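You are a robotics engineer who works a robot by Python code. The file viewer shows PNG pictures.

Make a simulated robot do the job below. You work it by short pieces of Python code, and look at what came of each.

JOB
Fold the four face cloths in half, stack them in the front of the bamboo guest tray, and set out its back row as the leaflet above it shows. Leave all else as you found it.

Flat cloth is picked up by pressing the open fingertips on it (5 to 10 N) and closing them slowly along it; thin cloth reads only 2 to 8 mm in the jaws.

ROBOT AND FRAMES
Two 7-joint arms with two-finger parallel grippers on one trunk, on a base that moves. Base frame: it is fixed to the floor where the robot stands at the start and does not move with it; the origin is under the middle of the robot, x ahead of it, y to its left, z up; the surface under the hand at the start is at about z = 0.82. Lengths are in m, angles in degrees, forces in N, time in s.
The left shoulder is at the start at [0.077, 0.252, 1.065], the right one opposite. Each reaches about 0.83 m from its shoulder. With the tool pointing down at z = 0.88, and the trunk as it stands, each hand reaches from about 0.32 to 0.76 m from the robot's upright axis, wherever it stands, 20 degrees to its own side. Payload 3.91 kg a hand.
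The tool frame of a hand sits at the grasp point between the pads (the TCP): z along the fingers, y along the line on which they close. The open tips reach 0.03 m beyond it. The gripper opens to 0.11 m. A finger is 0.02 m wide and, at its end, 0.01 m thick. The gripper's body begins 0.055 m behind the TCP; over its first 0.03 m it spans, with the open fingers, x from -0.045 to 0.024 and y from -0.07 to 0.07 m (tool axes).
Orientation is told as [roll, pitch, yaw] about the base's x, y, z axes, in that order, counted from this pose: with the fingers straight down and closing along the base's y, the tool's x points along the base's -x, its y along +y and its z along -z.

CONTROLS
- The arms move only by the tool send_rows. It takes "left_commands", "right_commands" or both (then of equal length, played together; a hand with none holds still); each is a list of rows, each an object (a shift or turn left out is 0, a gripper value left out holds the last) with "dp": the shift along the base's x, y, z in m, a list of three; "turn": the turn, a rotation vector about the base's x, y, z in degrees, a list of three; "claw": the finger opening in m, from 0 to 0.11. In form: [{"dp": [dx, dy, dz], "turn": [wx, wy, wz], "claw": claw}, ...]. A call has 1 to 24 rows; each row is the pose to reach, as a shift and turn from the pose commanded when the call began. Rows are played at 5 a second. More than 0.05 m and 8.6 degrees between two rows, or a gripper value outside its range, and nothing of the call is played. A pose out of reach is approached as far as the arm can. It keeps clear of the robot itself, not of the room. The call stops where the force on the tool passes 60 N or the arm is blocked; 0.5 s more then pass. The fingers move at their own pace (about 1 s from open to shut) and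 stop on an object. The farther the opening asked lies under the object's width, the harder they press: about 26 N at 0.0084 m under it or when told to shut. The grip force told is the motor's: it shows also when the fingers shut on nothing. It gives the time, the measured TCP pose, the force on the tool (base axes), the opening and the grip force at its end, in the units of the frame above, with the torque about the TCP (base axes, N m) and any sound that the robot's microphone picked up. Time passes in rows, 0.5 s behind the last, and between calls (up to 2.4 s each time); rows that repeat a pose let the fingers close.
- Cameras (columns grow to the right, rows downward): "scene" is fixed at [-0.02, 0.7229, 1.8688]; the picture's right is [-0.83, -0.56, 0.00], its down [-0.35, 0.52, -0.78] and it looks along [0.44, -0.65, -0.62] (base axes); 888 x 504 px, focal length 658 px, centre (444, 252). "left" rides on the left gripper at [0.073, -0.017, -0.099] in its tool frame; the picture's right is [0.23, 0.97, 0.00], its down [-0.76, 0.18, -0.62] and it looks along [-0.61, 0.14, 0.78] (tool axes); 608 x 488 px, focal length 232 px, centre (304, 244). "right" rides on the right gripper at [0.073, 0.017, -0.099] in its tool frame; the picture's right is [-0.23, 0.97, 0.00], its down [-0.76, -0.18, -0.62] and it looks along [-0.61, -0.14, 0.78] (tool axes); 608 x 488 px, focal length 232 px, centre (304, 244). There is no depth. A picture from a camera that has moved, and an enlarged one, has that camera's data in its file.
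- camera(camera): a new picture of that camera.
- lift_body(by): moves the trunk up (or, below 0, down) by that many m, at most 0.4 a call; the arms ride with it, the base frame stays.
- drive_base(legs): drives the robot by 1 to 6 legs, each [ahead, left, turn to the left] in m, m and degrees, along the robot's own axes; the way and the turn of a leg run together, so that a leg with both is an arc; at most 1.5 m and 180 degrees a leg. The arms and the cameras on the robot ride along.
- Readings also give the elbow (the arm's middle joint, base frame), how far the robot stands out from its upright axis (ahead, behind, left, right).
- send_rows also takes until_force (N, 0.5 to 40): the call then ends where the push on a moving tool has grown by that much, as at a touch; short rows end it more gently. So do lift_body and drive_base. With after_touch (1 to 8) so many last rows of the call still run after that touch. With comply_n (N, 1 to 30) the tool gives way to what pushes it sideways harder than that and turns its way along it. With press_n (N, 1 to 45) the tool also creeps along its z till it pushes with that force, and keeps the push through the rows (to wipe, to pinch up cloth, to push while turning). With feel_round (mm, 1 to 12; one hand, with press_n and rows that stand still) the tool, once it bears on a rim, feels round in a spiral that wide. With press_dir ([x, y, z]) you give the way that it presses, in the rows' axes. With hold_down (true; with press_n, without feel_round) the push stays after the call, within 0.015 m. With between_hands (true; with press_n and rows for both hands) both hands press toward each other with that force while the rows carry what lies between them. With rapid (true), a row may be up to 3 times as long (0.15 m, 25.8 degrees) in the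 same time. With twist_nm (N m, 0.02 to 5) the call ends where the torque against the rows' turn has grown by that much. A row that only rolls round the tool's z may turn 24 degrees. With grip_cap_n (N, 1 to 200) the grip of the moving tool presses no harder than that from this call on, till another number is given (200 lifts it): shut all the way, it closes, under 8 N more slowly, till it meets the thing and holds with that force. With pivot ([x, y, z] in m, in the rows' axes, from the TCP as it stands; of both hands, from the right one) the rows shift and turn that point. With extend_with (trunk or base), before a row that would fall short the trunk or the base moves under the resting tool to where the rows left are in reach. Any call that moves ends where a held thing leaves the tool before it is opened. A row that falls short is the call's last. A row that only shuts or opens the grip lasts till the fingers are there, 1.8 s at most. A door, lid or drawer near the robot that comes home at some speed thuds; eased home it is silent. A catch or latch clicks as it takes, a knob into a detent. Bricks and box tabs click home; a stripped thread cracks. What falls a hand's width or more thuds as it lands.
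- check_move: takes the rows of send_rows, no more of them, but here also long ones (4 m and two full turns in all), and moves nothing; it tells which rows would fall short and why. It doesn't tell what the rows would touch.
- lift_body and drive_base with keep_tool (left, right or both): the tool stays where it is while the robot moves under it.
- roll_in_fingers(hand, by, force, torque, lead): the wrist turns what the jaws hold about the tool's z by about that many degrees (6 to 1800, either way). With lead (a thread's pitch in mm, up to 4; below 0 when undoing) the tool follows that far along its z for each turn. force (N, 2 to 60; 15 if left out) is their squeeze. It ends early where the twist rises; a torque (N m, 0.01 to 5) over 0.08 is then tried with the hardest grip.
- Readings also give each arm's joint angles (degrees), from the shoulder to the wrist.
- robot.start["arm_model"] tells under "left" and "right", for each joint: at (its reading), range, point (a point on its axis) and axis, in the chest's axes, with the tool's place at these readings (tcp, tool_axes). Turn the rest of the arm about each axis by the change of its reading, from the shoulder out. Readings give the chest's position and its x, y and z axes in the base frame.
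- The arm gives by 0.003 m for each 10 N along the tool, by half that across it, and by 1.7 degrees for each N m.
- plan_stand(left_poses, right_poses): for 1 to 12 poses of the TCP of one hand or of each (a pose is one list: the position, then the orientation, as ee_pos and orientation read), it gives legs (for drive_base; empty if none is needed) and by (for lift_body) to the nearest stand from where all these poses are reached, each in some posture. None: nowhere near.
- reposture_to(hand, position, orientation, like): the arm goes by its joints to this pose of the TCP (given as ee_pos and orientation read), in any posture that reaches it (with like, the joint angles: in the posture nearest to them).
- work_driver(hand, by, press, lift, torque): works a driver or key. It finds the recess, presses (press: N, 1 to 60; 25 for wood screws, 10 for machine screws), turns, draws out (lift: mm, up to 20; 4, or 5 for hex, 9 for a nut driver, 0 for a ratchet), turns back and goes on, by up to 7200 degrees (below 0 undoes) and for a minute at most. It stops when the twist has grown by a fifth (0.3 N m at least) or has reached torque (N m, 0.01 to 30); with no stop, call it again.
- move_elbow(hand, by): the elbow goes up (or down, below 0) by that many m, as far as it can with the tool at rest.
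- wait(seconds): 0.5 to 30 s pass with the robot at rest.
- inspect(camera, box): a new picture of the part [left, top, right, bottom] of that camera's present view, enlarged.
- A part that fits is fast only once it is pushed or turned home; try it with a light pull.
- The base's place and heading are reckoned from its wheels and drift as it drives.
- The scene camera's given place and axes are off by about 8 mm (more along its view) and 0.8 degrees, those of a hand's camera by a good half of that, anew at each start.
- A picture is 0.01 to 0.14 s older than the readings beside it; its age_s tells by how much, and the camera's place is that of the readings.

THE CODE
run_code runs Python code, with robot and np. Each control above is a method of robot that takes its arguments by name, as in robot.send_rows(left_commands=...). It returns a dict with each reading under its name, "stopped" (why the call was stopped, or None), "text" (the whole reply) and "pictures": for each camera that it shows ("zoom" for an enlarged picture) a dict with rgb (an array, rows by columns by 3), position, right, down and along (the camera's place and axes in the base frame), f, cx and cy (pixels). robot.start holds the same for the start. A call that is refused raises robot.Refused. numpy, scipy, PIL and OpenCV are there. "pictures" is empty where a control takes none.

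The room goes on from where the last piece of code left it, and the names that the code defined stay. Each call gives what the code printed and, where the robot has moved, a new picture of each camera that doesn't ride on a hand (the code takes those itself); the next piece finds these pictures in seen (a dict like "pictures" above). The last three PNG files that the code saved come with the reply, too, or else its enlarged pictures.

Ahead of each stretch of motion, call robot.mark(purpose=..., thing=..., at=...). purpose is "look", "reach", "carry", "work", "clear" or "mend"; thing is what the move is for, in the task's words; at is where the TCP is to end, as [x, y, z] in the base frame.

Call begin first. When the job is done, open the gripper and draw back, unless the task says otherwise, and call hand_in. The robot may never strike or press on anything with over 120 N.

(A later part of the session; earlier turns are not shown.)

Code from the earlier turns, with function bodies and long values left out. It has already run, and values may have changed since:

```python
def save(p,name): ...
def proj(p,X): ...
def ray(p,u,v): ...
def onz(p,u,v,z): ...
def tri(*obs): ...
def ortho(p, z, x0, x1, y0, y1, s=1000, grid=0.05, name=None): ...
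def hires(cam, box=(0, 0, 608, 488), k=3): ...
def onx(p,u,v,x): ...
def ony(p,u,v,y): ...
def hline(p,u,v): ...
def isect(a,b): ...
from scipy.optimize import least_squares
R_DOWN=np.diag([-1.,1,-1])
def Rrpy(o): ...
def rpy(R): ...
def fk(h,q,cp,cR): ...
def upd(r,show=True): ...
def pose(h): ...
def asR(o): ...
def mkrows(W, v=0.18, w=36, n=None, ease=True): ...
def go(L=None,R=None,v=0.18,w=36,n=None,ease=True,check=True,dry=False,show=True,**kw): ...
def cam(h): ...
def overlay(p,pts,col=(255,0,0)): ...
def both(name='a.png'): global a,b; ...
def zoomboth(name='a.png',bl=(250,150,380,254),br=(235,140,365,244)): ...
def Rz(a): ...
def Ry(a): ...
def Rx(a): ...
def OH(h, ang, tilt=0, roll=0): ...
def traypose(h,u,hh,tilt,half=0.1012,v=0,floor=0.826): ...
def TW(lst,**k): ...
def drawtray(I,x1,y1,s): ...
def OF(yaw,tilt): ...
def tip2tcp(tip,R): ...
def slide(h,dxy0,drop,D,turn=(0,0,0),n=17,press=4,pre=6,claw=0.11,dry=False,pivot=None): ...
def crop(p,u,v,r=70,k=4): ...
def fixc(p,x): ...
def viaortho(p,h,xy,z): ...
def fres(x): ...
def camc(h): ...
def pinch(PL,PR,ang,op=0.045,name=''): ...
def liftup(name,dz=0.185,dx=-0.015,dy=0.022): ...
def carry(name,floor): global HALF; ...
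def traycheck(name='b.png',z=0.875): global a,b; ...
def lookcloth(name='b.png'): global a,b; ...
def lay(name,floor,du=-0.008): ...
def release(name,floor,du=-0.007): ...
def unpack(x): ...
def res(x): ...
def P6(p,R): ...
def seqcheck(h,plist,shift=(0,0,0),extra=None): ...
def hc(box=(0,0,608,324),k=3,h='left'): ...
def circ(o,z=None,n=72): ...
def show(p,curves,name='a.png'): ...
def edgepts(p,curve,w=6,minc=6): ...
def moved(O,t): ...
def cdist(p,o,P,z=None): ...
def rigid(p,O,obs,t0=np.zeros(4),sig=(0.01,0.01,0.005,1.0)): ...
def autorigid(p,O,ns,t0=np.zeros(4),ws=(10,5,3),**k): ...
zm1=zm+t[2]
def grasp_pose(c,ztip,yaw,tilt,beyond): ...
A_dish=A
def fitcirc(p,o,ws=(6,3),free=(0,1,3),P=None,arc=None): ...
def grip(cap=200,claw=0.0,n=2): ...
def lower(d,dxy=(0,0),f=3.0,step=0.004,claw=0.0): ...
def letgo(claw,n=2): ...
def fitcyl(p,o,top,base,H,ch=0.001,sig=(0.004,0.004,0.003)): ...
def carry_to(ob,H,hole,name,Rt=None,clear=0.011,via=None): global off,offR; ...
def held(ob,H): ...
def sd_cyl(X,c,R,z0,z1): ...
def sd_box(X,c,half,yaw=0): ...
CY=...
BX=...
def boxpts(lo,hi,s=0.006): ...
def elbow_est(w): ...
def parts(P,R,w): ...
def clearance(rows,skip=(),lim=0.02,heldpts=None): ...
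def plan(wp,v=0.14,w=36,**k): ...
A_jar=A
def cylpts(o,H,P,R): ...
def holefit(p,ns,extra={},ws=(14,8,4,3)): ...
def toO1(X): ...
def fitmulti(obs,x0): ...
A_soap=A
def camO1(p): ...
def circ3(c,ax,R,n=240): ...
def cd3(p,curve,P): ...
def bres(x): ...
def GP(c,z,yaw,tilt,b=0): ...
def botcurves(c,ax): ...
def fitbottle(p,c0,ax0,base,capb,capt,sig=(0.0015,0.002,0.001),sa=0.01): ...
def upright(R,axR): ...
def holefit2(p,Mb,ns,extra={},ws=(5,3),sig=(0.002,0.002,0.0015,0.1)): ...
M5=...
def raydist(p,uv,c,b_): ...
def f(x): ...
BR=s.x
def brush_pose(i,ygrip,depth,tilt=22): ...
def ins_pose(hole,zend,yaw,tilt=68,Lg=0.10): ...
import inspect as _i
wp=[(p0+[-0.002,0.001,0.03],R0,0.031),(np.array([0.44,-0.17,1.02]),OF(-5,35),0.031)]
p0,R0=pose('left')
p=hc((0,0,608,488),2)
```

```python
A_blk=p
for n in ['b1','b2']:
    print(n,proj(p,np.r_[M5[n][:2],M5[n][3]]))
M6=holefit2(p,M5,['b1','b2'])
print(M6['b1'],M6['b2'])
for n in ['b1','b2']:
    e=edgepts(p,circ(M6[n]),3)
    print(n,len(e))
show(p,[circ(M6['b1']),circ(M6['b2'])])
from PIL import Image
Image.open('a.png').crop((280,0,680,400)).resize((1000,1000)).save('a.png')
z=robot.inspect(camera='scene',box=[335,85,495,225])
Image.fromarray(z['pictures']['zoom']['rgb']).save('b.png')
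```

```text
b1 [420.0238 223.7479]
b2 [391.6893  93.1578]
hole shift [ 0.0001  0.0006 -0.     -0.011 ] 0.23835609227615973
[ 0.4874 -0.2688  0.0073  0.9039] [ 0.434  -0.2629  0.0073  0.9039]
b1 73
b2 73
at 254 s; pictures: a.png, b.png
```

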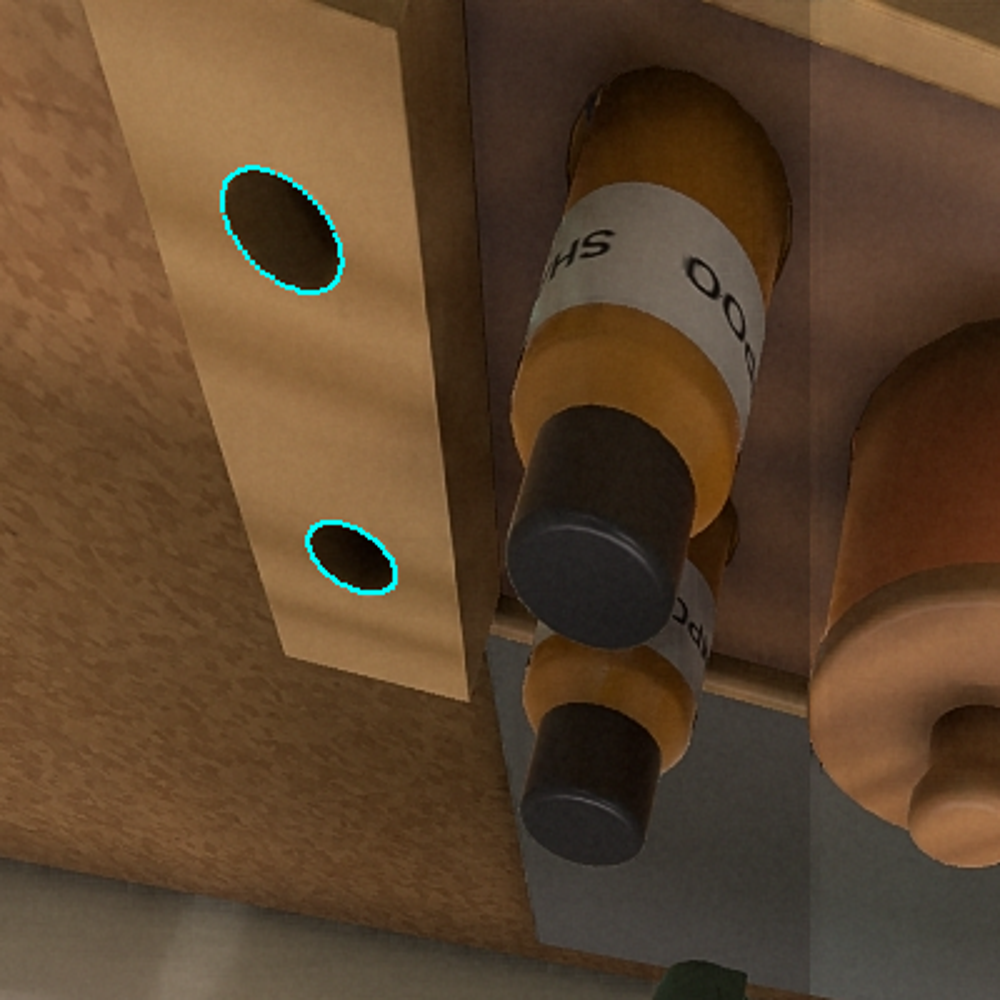

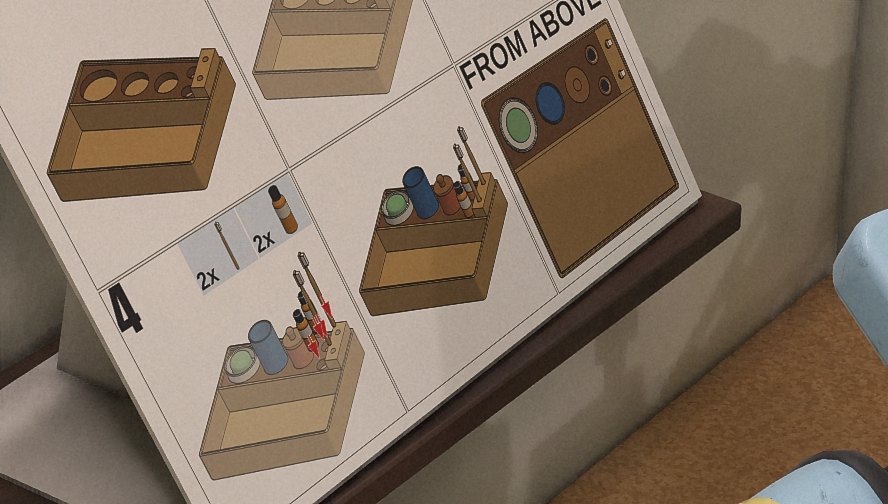

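```python
robot.mark(purpose='reach',thing='first toothbrush',at=[0.60,-0.008,0.868])
r=upd(robot.drive_base(legs=[[-0.08,0,0]]))
print(r['text'])
p=hc((0,0,608,324),3)
show(p,[circ(M6['b1']),circ(M6['b2'])])
```

```text
t 255.6 stopped: None
  left [0.3606, -0.1698, 1.0212] [-0.3, -35.1, -5.0] F [1.9, 0.4, -1.3] w 0.0313 0.0 elb [0.322, 0.1411, 1.186] q [144.3, 21.1, -86.7, 128.6, 79.0, -93.9, 103.1]
  right [0.4023, -0.511, 1.0037] [-0.1, 0.3, 84.9] F [-0.4, 0.0, 0.0] w 0.0488 0.1 elb [0.183, -0.7242, 1.157] q [-27.1, 120.9, 74.6, 110.8, 108.2, -95.3, -35.4]
time: 255.6
left_ee_pos: [0.3606, -0.1698, 1.0212]
left_orientation: [-0.3, -35.1, -5.0]
left_ft_force: [1.9, 0.4, -1.3]
left_torque: [-0.06, 0.09, -0.03]
left_width: 0.0313
left_grasp_force: 0.0
left_joint angles: [144.3, 21.1, -86.7, 128.6, 79.0, -93.9, 103.1]
left_elbow: [0.322, 0.1411, 1.186]
right_ee_pos: [0.4023, -0.511, 1.0037]
right_orientation: [-0.1, 0.3, 84.9]
right_ft_force: [-0.4, 0.0, 0.0]
right_torque: [0.0, -0.05, 0.01]
right_width: 0.0488
right_grasp_force: 0.1
right_joint angles: [-27.1, 120.9, 74.6, 110.8, 108.2, -95.3, -35.4]
right_elbow: [0.183, -0.7242, 1.157]
trunk travel left (down, up): [-0.327, 0.188]
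robot x, y, heading: [-0.0581, -0.2013, -0.9]
stands out: [0.52, 0.31, 0.41, 0.6]
chest position: [0.0017, -0.1978, 1.0744]
chest axes: [[0.8467, -0.0139, -0.5318], [0.0164, 0.9999, 0.0], [0.5318, -0.0087, 0.8469]]
at 256 s; pictures: scene, a.png
```

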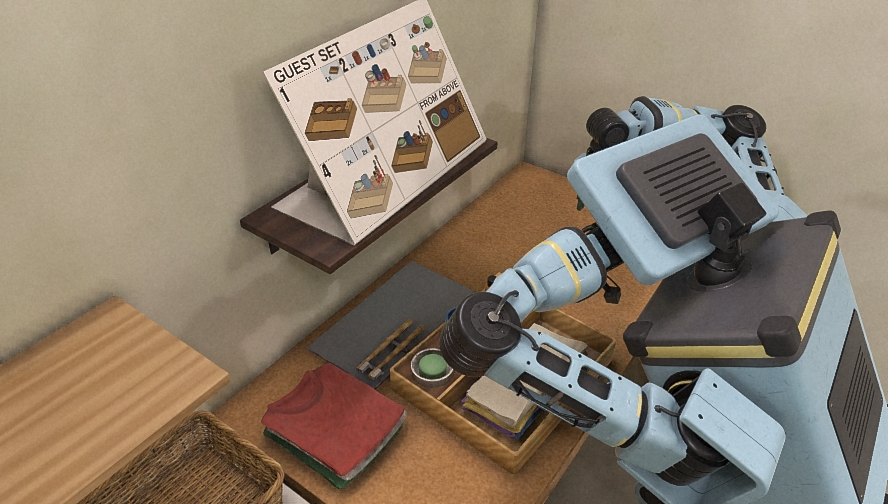

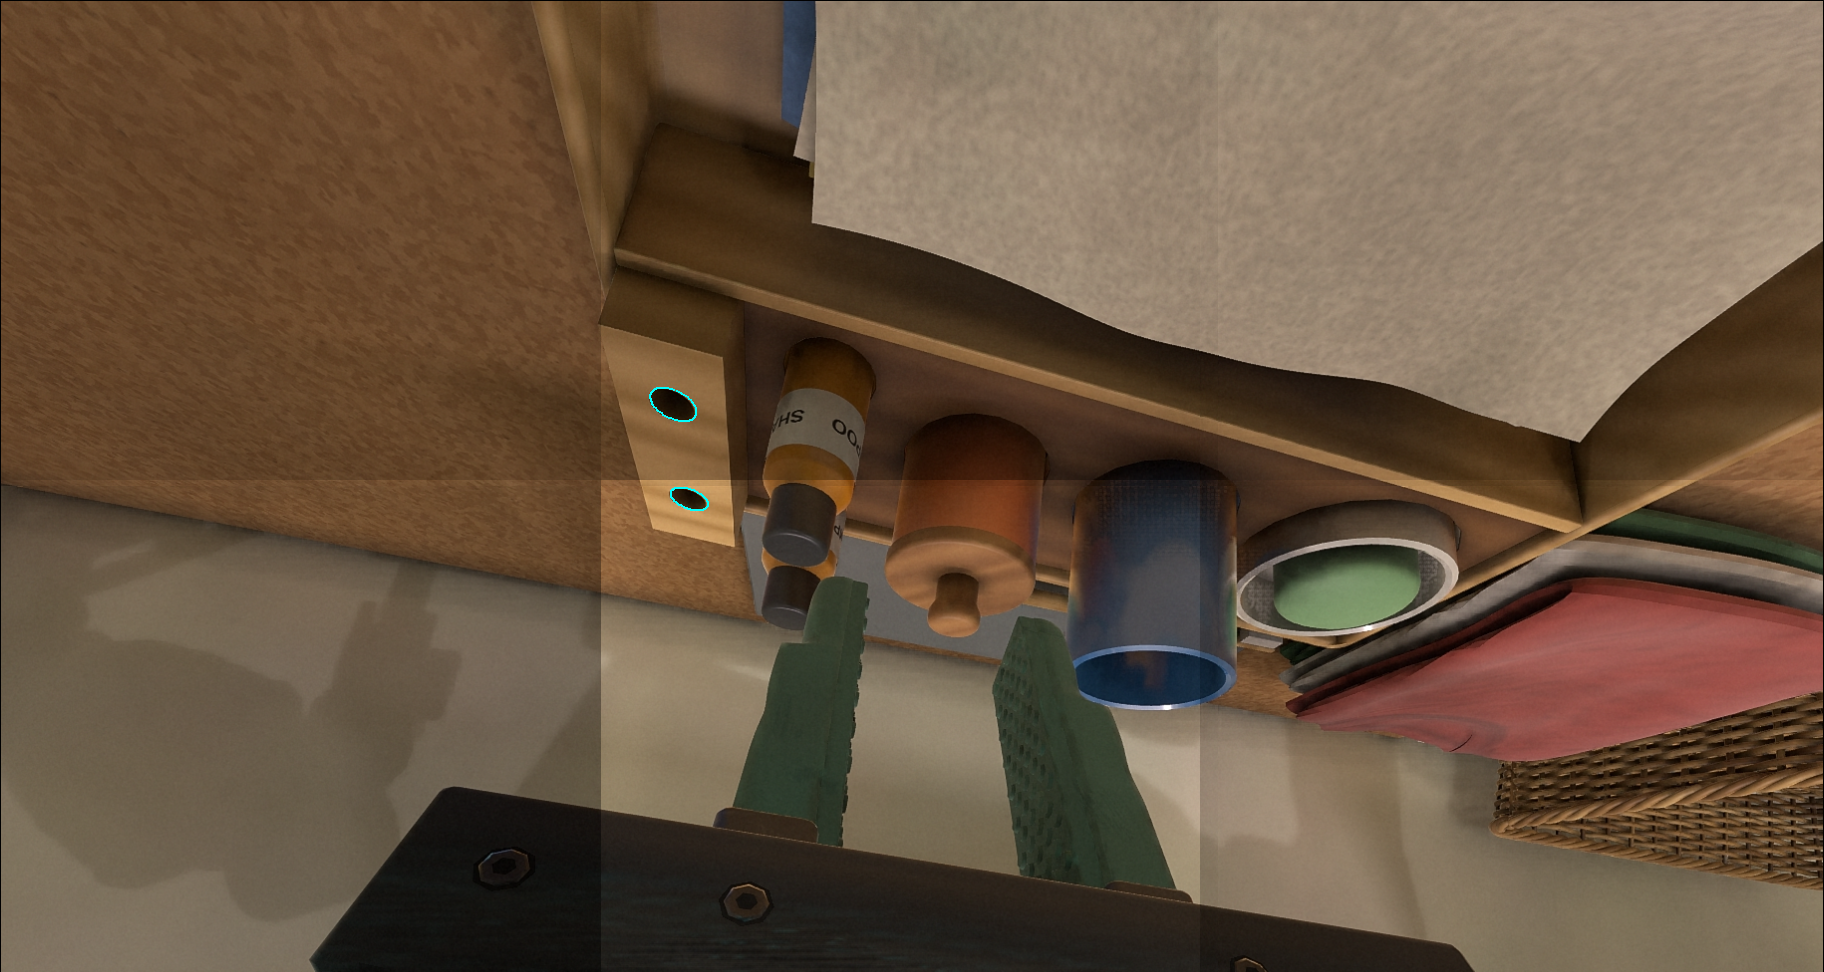

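```python
A_blk2=p
z=robot.inspect(camera='scene',box=[340,300,488,384+10])
Image.fromarray(z['pictures']['zoom']['rgb']).save('b.png')
BR0=BR.copy()
BR=np.array([0.5972,0.8435,0.06,0.0,0.6290,0.8435,0.06,0.0,0.0055])
for i in (0,1):
    g,Rg,c,b_=brush_pose(i,-0.008,0.0035);print(g,rpy(Rg),c,b_)
g,Rg,c,b_=brush_pose(0,-0.008,0.0035)
pre=g+[0,0,0.045]
wp=[(np.array([0.44,-0.06,1.015]),OF(25,20),0.028),(np.array([0.51,0.005,0.975]),Rz(62)@Ry(5)@R_DOWN,0.024),(np.array([0.565,0.008,0.935]),Rz(80)@Ry(16)@R_DOWN,0.021),(pre,Rg,0.021)]
print(plan(wp,v=0.16,lim=0.03))
```

```text
[0.6004 0.0032 0.8678] [ 0.     22.     86.5664] [ 0.5997 -0.008   0.8435] [0.0599 0.9982 0.    ]
[0.6322 0.0032 0.8678] [ 0.     22.     86.5664] [ 0.6315 -0.008   0.8435] [0.0599 0.9982 0.    ]
CHECK 18 every row is in reach
close: [(('wrist', 'shelf'), -0.0031, 15), (('fing', 'tray'), 0.011, 17), (('fing', 'dish'), 0.0155, 16), (('fing', 'tum'), 0.0186, 9), (('fing', 'br1'), 0.0294, 18), (('fing', 'br2'), 0.0295, 18)]
{('fing', 'tum'): (np.float64(0.018595691630284746), 9), ('wrist', 'shelf'): (np.float64(-0.0031108259112883965), 15), ('fing', 'dish'): (np.float64(0.015527872895420798), 16), ('fing', 'tray'): (np.float64(0.01102238771038887), 17), ('fing', 'br1'): (np.float64(0.029411871330963228), 18), ('fing', 'br2'): (np.float64(0.029464747009937276), 18)}
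at 256 s; pictures: scene, b.png
```

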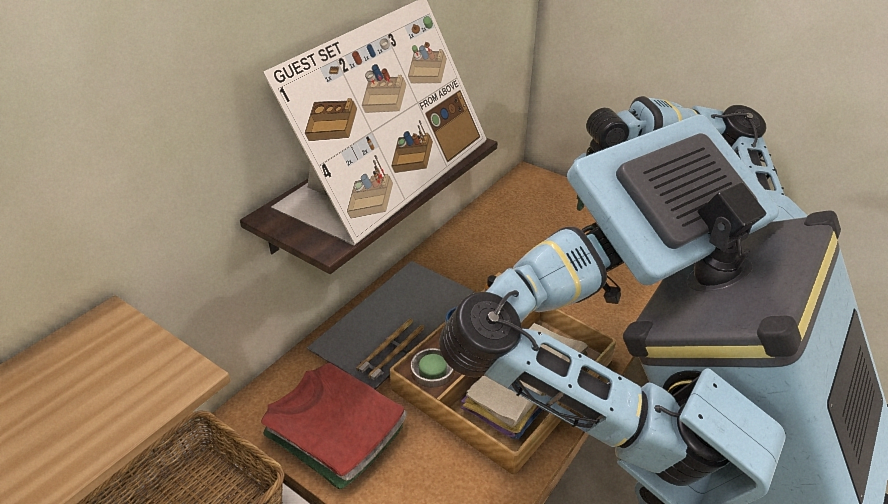

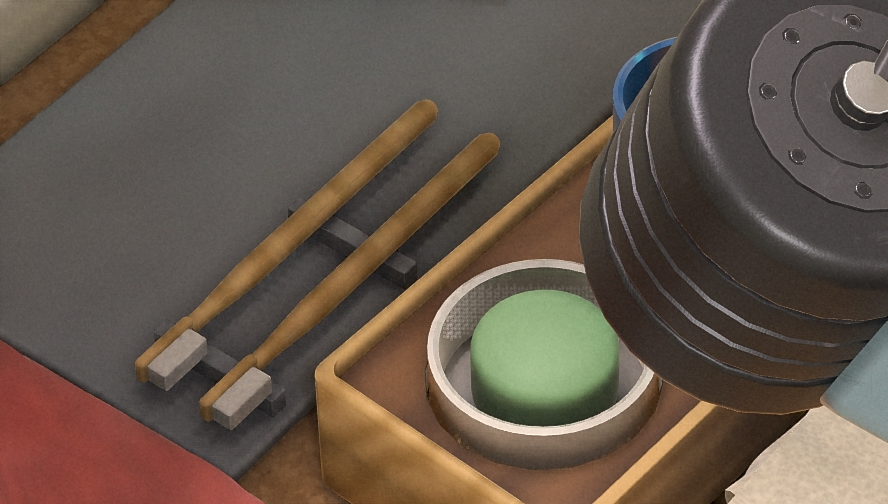

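```python
def OL(lean,yaw,tilt): return Ry(-lean)@Rz(yaw)@Ry(tilt)@R_DOWN
pre=g+[0,0,0.036]
wp=[(np.array([0.445,-0.045,1.015]),OL(27,32,4),0.028),(np.array([0.525,0.012,0.972]),OL(19,62,14),0.024),(np.array([0.585,0.008,0.932]),OL(9,80,20),0.021),(pre,Rg,0.021)]
print(plan(wp,v=0.16,lim=0.035))
print(seqcheck('left',[P6(a,b) for a,b,_ in wp]+[P6(g,Rg)]))
```

```text
CHECK 17 every row is in reach
close: [(('wrist', 'shelf'), 0.0121, 14), (('fing', 'tray'), 0.0138, 17), (('fing', 'br1'), 0.0205, 17), (('fing', 'br2'), 0.0206, 17), (('fing', 'dish'), 0.0277, 14), (('fing', 'tum'), 0.0277, 9)]
{('fing', 'tum'): (np.float64(0.027746946117122372), 9), ('fing', 'dish'): (np.float64(0.02771853472935866), 14), ('wrist', 'shelf'): (np.float64(0.012126878499604539), 14), ('fing', 'tray'): (np.float64(0.013773510414960168), 17), ('fing', 'br1'): (np.float64(0.020479414037883784), 17), ('fing', 'br2'): (np.float64(0.020555282675189707), 17)}
every row is in reach
at 256 s; pictures: scene
```

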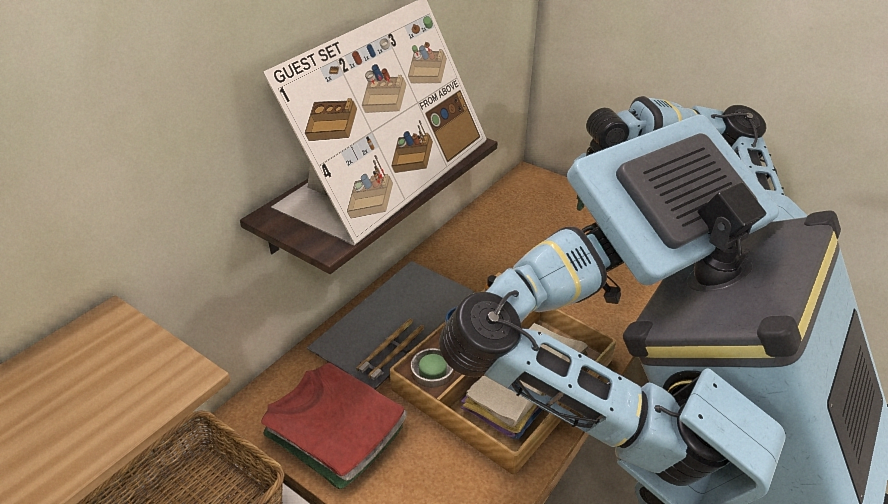

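```python
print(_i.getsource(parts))
wp=[(np.array([0.445,-0.045,1.015]),OL(29,32,4),0.028),(np.array([0.525,0.012,0.970]),OL(24,62,14),0.024),(np.array([0.588,0.008,0.930]),OL(14,80,20),0.021),(pre,Rg,0.021)]
print(plan(wp,v=0.16,lim=0.035))
print(seqcheck('left',[P6(a,b) for a,b,_ in wp]+[P6(g,Rg)]))
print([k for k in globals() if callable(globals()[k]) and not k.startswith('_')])
```

```text
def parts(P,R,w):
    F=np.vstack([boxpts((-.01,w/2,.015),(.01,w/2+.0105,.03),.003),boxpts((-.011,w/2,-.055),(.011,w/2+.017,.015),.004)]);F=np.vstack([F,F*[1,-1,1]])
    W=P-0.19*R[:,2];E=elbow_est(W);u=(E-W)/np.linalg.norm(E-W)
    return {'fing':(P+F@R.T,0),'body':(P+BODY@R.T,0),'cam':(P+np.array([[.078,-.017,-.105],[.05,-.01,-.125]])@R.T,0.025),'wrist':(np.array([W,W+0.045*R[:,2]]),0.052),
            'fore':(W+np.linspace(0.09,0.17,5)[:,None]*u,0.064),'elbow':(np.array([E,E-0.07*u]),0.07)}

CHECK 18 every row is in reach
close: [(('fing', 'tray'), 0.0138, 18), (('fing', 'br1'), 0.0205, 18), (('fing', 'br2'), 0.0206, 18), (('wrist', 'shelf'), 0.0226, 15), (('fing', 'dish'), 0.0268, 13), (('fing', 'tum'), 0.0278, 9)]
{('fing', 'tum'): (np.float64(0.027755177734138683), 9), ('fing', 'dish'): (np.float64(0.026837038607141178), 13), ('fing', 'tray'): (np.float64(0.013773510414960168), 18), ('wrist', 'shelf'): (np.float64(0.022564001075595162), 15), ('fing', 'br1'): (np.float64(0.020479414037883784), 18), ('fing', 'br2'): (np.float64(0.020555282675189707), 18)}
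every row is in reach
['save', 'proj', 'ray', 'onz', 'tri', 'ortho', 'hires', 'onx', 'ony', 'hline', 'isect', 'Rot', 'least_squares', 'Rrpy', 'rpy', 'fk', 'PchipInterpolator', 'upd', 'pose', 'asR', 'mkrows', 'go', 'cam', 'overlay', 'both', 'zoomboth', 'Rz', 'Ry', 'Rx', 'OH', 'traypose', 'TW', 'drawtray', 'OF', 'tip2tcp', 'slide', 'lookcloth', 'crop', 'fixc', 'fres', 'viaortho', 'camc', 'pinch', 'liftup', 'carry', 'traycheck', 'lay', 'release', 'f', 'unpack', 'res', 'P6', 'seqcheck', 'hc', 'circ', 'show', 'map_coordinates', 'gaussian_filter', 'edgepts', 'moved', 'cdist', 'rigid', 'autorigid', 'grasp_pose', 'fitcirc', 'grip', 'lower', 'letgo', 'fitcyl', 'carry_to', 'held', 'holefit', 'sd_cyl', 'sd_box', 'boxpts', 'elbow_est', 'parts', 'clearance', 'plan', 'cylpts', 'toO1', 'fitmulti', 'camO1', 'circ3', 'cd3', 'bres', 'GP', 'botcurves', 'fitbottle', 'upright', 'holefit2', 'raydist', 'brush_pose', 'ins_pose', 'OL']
at 256 s; pictures: scene
```

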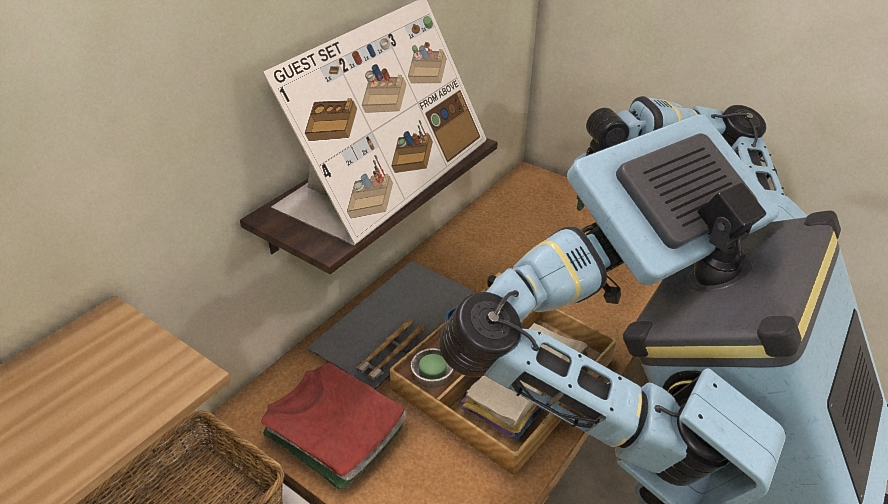

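```python
robot.mark(purpose='reach',thing='first toothbrush',at=[float(x) for x in g])
r=go(L=wp,v=0.16)
p=hc((0,0,608,324),3);A_br=p
def brline(i,y0=-0.106,y1=0.068,off=0):
    ys=np.linspace(y0,y1,40);return np.c_[BR[4*i]+BR[4*i+2]*(ys+0.05)+off,ys,BR[4*i+1]+BR[4*i+3]*(ys+0.05)]
show(p,[brline(0),brline(1)])
```

```text
t 259.7 stopped: None
  left [0.6005, 0.003, 0.9039] [0.3, 22.1, 86.6] F [0.4, -0.7, 0.8] w 0.0223 0.1 elb [0.3238, 0.1981, 1.055] q [119.5, 31.6, -81.5, 60.5, 104.5, -85.6, 116.0]
  right [0.4026, -0.511, 1.0034] [-0.1, 0.3, 84.9] F [0.2, -0.1, -0.1] w 0.0488 0.1 elb [0.183, -0.7239, 1.1581] q [-27.2, 120.9, 74.5, 110.9, 108.1, -95.2, -35.4]
  | ["left joints allow a turn about the tool's z of: [290.0, -60.0]"]
at 260 s; pictures: scene, a.png
```

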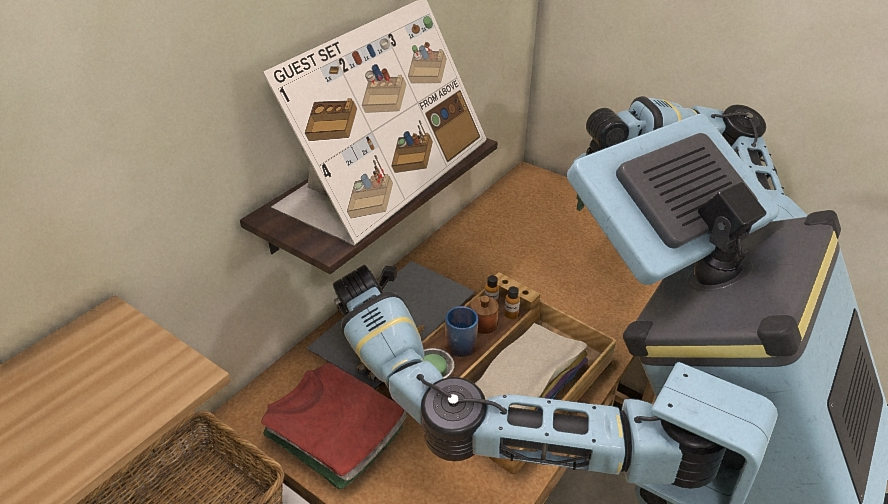

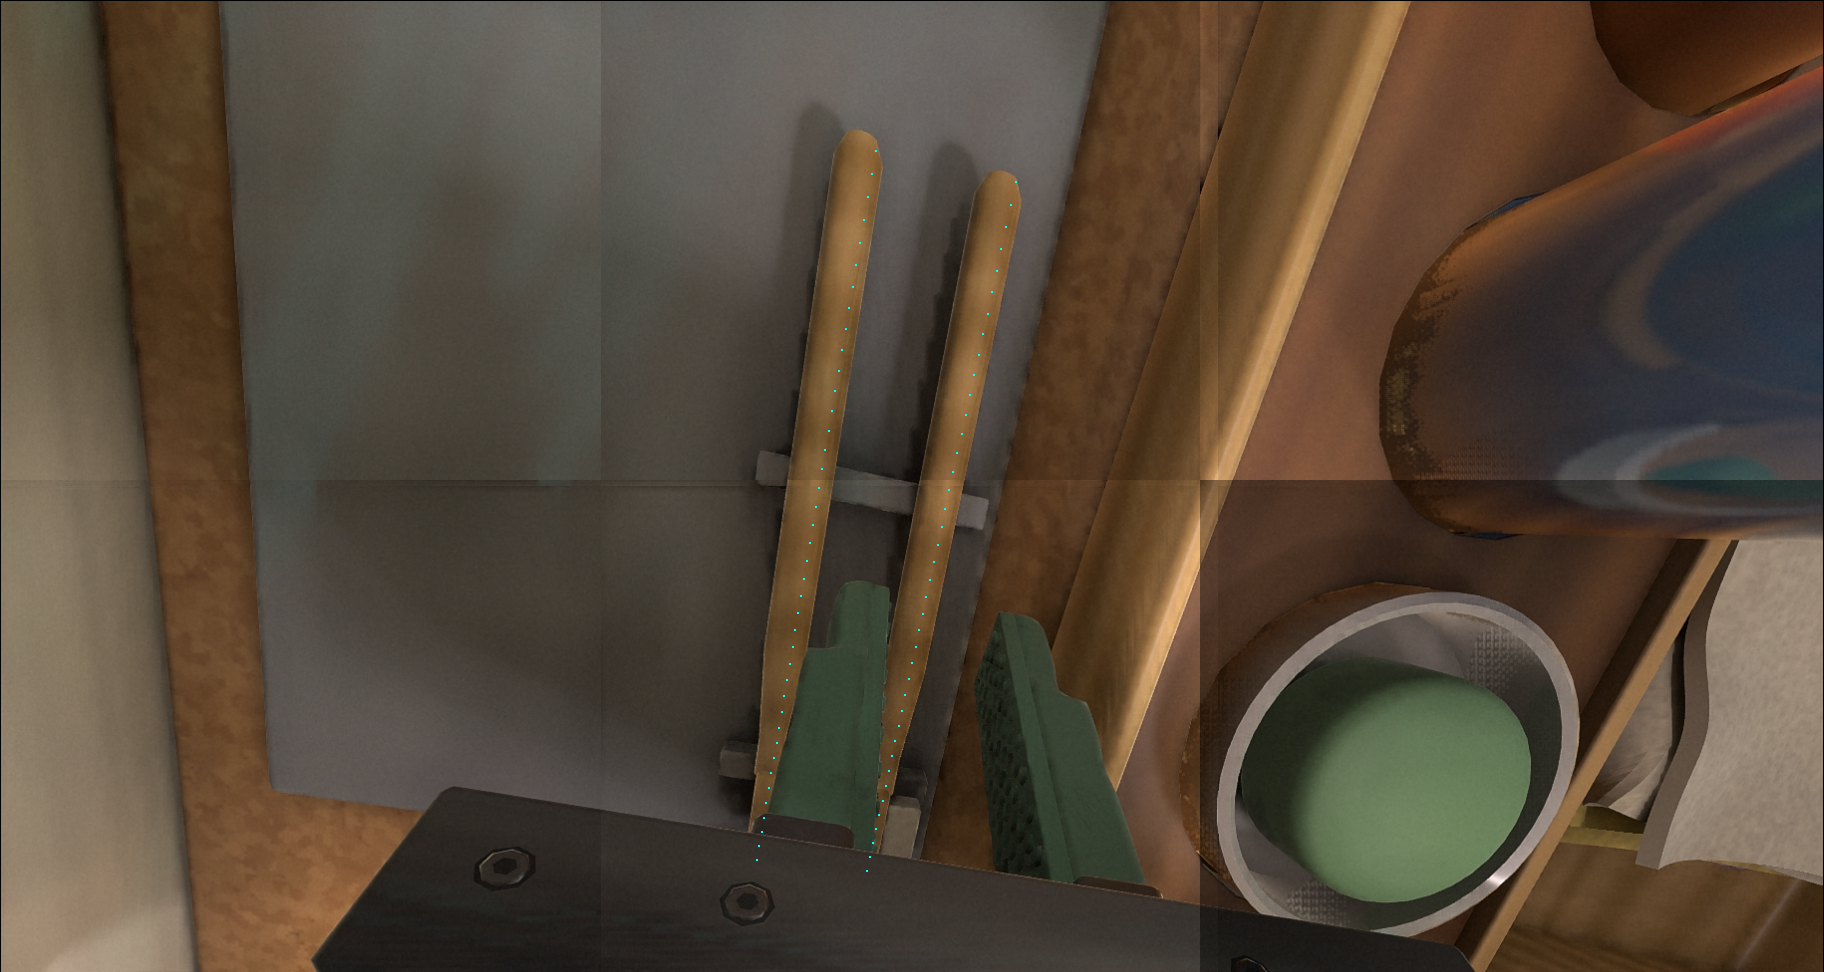

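```python
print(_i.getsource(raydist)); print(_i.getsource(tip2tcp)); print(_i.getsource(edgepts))
im=p['rgb'].astype(float)
def hedges(im,rows,cfun,hw=45):
    out=[]
    for v in rows:
        c=int(cfun(v));seg=im[v-1:v+2,c-hw:c+hw].mean(0);s=(seg[:,0]-seg[:,2])/(seg.sum(1)+1)
        th=0.5*(np.median(s[hw-8:hw+8])+0.03);m=s>th
        a=hw
        while a>0 and m[a]:a-=1
        b=hw
        while b<2*hw-1 and m[b]:b+=1
        if a>0 and b<2*hw-1: out.append((v,c-hw+a+(th-s[a])/(s[a+1]-s[a]),c-hw+b-1+(s[b-1]-th)/(s[b-1]-s[b])))
    return np.array(out)
E0=hedges(im,range(220,600,15),lambda v:997-(v-205)*0.194)
E1=hedges(im,range(180,600,15),lambda v:857-(v-165)*0.142)
print(np.c_[E0,E0[:,2]-E0[:,1]].round(1)[::3]);print(np.c_[E1,E1[:,2]-E1[:,1]].round(1)[::3])
for z0 in(0.841,0.8435,0.846):
  for E in(E0,E1):
    Lp=np.array([onz(p,(e[1],e[0]),z0) for e in E]);Rp=np.array([onz(p,(e[2],e[0]),z0) for e in E])
    a=np.polyfit(Lp[:,1]+0.008,Lp[:,0],1);b=np.polyfit(Rp[:,1]+0.008,Rp[:,0],1)
    print(z0,'x@-0.008',round((a[1]+b[1])/2,4),'slope',round((a[0]+b[0])/2,4),'dia',round(a[1]-b[1],4),'dia at -0.09',round(np.polyval(a-b,-0.082),4))
  print(' ends',onz(p,(1001,171),z0),onz(p,(860,130),z0))
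print('mat corner',onz(p,(272,788),zm1))
```

```text
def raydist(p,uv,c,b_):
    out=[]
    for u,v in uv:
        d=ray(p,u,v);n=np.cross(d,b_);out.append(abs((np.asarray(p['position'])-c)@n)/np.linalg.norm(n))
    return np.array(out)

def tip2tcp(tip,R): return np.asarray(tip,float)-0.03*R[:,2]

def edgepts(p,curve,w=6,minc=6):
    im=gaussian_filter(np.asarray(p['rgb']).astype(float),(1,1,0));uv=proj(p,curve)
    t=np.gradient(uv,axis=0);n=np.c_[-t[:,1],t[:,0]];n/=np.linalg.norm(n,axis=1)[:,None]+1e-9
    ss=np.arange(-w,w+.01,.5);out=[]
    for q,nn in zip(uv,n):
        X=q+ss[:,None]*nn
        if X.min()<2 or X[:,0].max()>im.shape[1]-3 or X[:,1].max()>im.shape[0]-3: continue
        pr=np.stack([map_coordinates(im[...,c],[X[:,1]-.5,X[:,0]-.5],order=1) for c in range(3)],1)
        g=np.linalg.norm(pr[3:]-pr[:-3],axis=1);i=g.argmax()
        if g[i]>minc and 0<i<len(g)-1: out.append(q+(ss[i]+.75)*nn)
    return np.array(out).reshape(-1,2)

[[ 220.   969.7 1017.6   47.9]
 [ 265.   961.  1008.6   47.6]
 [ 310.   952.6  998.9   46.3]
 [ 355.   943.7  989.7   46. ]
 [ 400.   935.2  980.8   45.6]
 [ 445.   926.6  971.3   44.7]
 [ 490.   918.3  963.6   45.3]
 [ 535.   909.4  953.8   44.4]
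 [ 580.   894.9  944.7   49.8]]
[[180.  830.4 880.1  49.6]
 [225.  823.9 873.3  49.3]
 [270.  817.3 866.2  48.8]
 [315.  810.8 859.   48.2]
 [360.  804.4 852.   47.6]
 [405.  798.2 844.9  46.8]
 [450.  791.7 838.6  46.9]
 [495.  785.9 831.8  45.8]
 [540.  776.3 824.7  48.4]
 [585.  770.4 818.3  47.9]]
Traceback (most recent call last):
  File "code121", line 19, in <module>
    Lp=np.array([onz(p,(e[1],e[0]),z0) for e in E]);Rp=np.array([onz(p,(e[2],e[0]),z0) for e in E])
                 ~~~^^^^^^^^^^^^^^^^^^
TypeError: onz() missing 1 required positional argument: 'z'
at 260 s; pictures: none, as the robot has not moved
```

```python
E0=E0[E0[:,0]<545];E1=E1[E1[:,0]<520]
for z0 in(0.841,0.8435,0.846):
  for E in(E0,E1):
    Lp=np.array([onz(p,e[1]+.5,e[0]+.5,z0) for e in E]);Rp=np.array([onz(p,e[2]+.5,e[0]+.5,z0) for e in E])
    a=np.polyfit(Lp[:,1]+0.008,Lp[:,0],1);b=np.polyfit(Rp[:,1]+0.008,Rp[:,0],1)
    print(z0,'x@-0.008',round((a[1]+b[1])/2,4),'slope',round((a[0]+b[0])/2,4),'dia',round(a[1]-b[1],4),'dia at -0.09',round(np.polyval(a-b,-0.082),4))
  print(' ends',onz(p,1001,171,z0),onz(p,860,130,z0))
print('mat corner',onz(p,272,788,zm1), 'mat near edge',onz(p,1108,2,zm1),onz(p,1020,400,zm1),'far edge',onz(p,222,2,zm1))
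print('rest',onz(p,760,450,0.838),onz(p,755,485,0.838),onz(p,989,500,0.838),onz(p,985,528,0.838))
# finger tips in tool frame
P,R=pose('left')
def intool(p,u,v,zt,P,R):
    o=R.T@(np.asarray(p['position'])-P);d=R.T@ray(p,u,v);return o+d*(zt-o[2])/d[2]
def intoolx(p,u,v,xt,P,R):
    o=R.T@(np.asarray(p['position'])-P);d=R.T@ray(p,u,v);return o+d*(xt-o[0])/d[0]
print(intool(p,889,588,0.03,P,R),intool(p,1001,613,0.03,P,R),intool(p,846,582,0.03,P,R),intool(p,1035,620,0.03,P,R))
Image.fromarray(p['rgb'][520:940,700:1260]).resize((1120,840),Image.LANCZOS).save('a.png')
# dish registration
dc=np.array([0.4906,0.0078,0.0417,0.8935])
show(p,[circ(dc),circ([0.4906,0.0078,0.038,0.8935])]);Image.open('a.png').crop((1100,500,1700,972)).resize((1200,944)).save('b.png')
Image.fromarray(p['rgb'][520:940,700:1260]).resize((1120,840),Image.LANCZOS).save('a.png')
```

```text
0.841 x@-0.008 0.6016 slope 0.05 dia 0.012 dia at -0.09 0.0109
0.841 x@-0.008 0.6337 slope 0.0454 dia 0.0116 dia at -0.09 0.0109
 ends [ 0.5974 -0.1086  0.841 ] [ 0.6297 -0.1102  0.841 ]
0.8435 x@-0.008 0.6019 slope 0.05 dia 0.0119 dia at -0.09 0.0107
0.8435 x@-0.008 0.6335 slope 0.0454 dia 0.0115 dia at -0.09 0.0107
 ends [ 0.5977 -0.1075  0.8435] [ 0.6296 -0.1091  0.8435]
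0.846 x@-0.008 0.6022 slope 0.05 dia 0.0117 dia at -0.09 0.0106
0.846 x@-0.008 0.6334 slope 0.0454 dia 0.0113 dia at -0.09 0.0106
 ends [ 0.598  -0.1064  0.846 ] [ 0.6295 -0.108   0.846 ]
mat corner [0.7705 0.0661 0.8317] mat near edge [ 0.578  -0.1487  0.8317] [ 0.5819 -0.0646  0.8317] far edge [ 0.7634 -0.1114  0.8317]
rest [ 0.6457 -0.0416  0.838 ] [ 0.6462 -0.0332  0.838 ] [ 0.5866 -0.0388  0.838 ] [ 0.5864 -0.0318  0.838 ]
[ 0.0077 -0.0127  0.03  ] [0.0074 0.0118 0.03  ] [ 0.007  -0.0217  0.03  ] [0.0075 0.0194 0.03  ]
at 260 s; pictures: b.png, a.png
```

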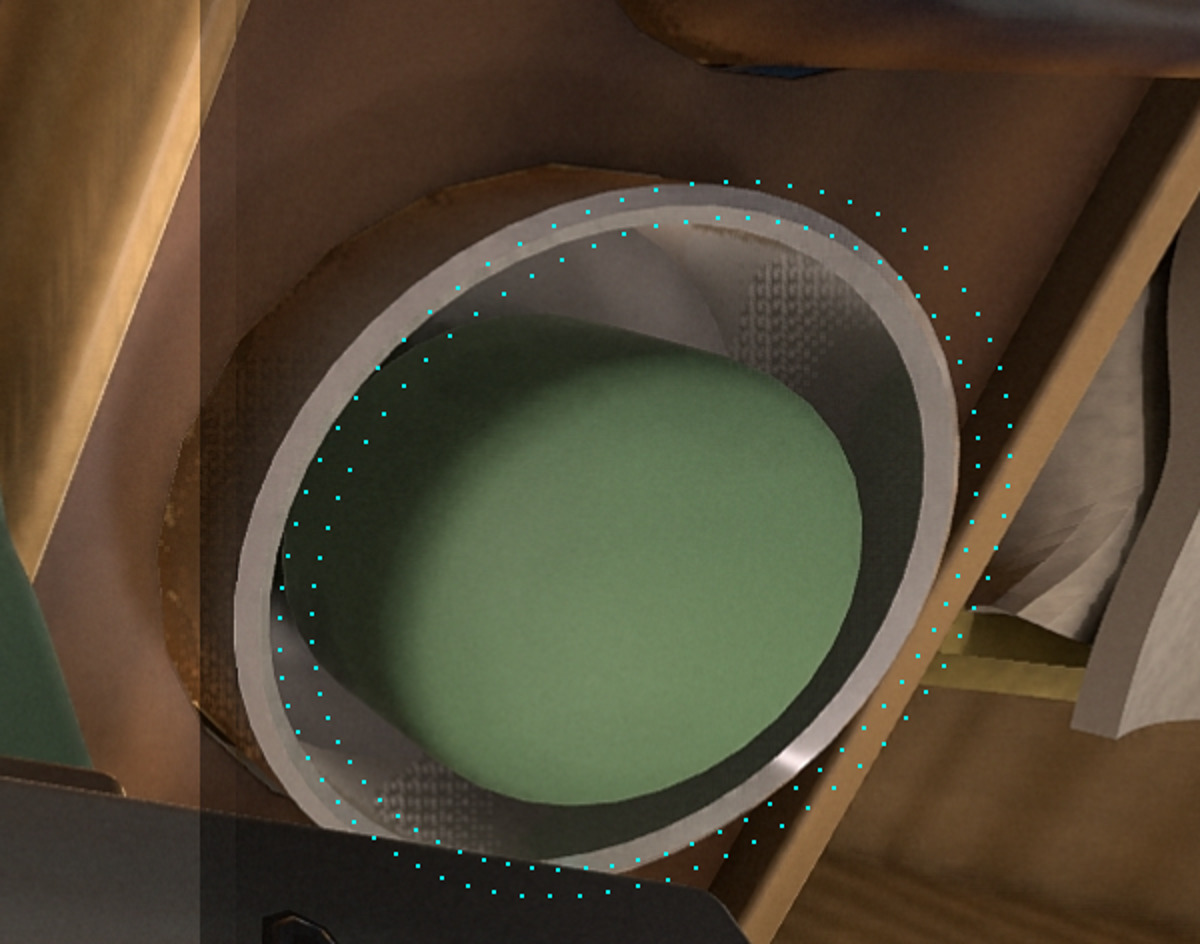

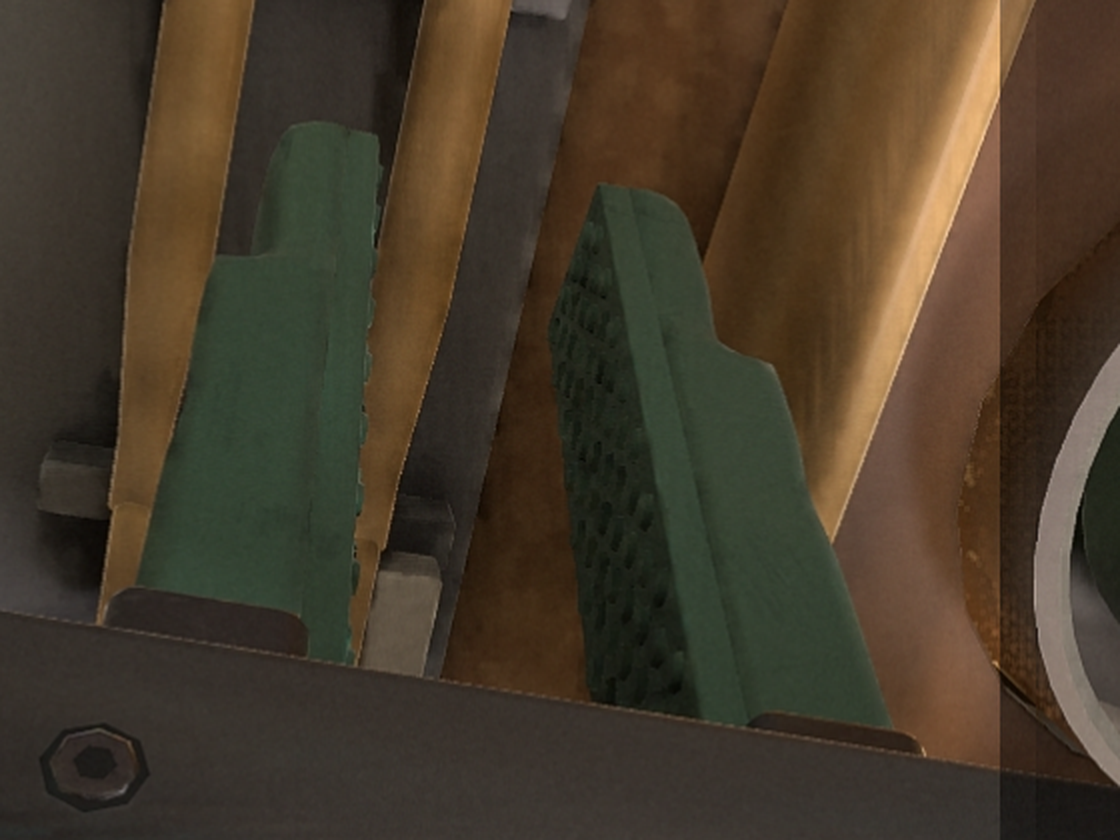

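```python
pts=np.array([(700,184),(560,212),(450,280),(330,400),(260,510),(235,620),(255,740),(300,805),(800,200),(900,268),(950,380),(958,470),(920,610),(830,740),(700,842)])/2+[1100,500]
def fc(p,pts,x0,fixR=None,fixz=None):
    def rs(x):
        R_=fixR or x[2];z_=fixz or x[3];X=np.array([onz(p,u,v,z_) for u,v in pts]);return np.linalg.norm(X[:,:2]-x[:2],axis=1)-R_
    s=least_squares(rs,x0);return s.x,np.abs(s.fun).mean()
print(fc(p,pts,dc,fixR=0.0417));print(fc(p,pts,dc,fixz=0.8935))
pin=np.array([(700,223),(560,248),(440,325),(330,460),(272,590),(290,730),(340,800),(820,250),(900,340),(923,450),(890,600),(800,730),(660,825)])/2+[1100,500]
print(fc(p,pin,dc,fixz=0.8935))
for nm,A in(('dish',A_dish),('soap',A_soap),('jar',A_jar)):
    print(nm,np.round(A['position'],4),proj(A,np.array([[0.5977,-0.1075,0.8435],[0.6296,-0.1091,0.8435]])))
```

```text
(array([0.4932, 0.0091, 0.0417, 0.8905]), np.float64(0.0005760513642555467))
(array([0.496 , 0.0083, 0.0408, 0.8935]), np.float64(0.0005619959597361394))
(array([0.4963, 0.008 , 0.0368, 0.8935]), np.float64(0.0007019362530681655))
dish [0.5946 0.1078 0.9614] [[221.6147 387.7056]
 [371.5798 477.047 ]]
soap [ 0.5658 -0.0408  0.9758] [[613.7893 265.8595]
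 [745.8758 341.9977]]
jar [ 0.5681 -0.1542  0.9721] [[1453.5503 -188.4213]
 [1280.0354  144.7344]]
at 260 s; pictures: none, as the robot has not moved
```

```python
Image.fromarray(A_soap['rgb']).save('a.png');Image.fromarray(A_dish['rgb']).save('b.png')
```

```text
at 260 s; pictures: a.png, b.png
```

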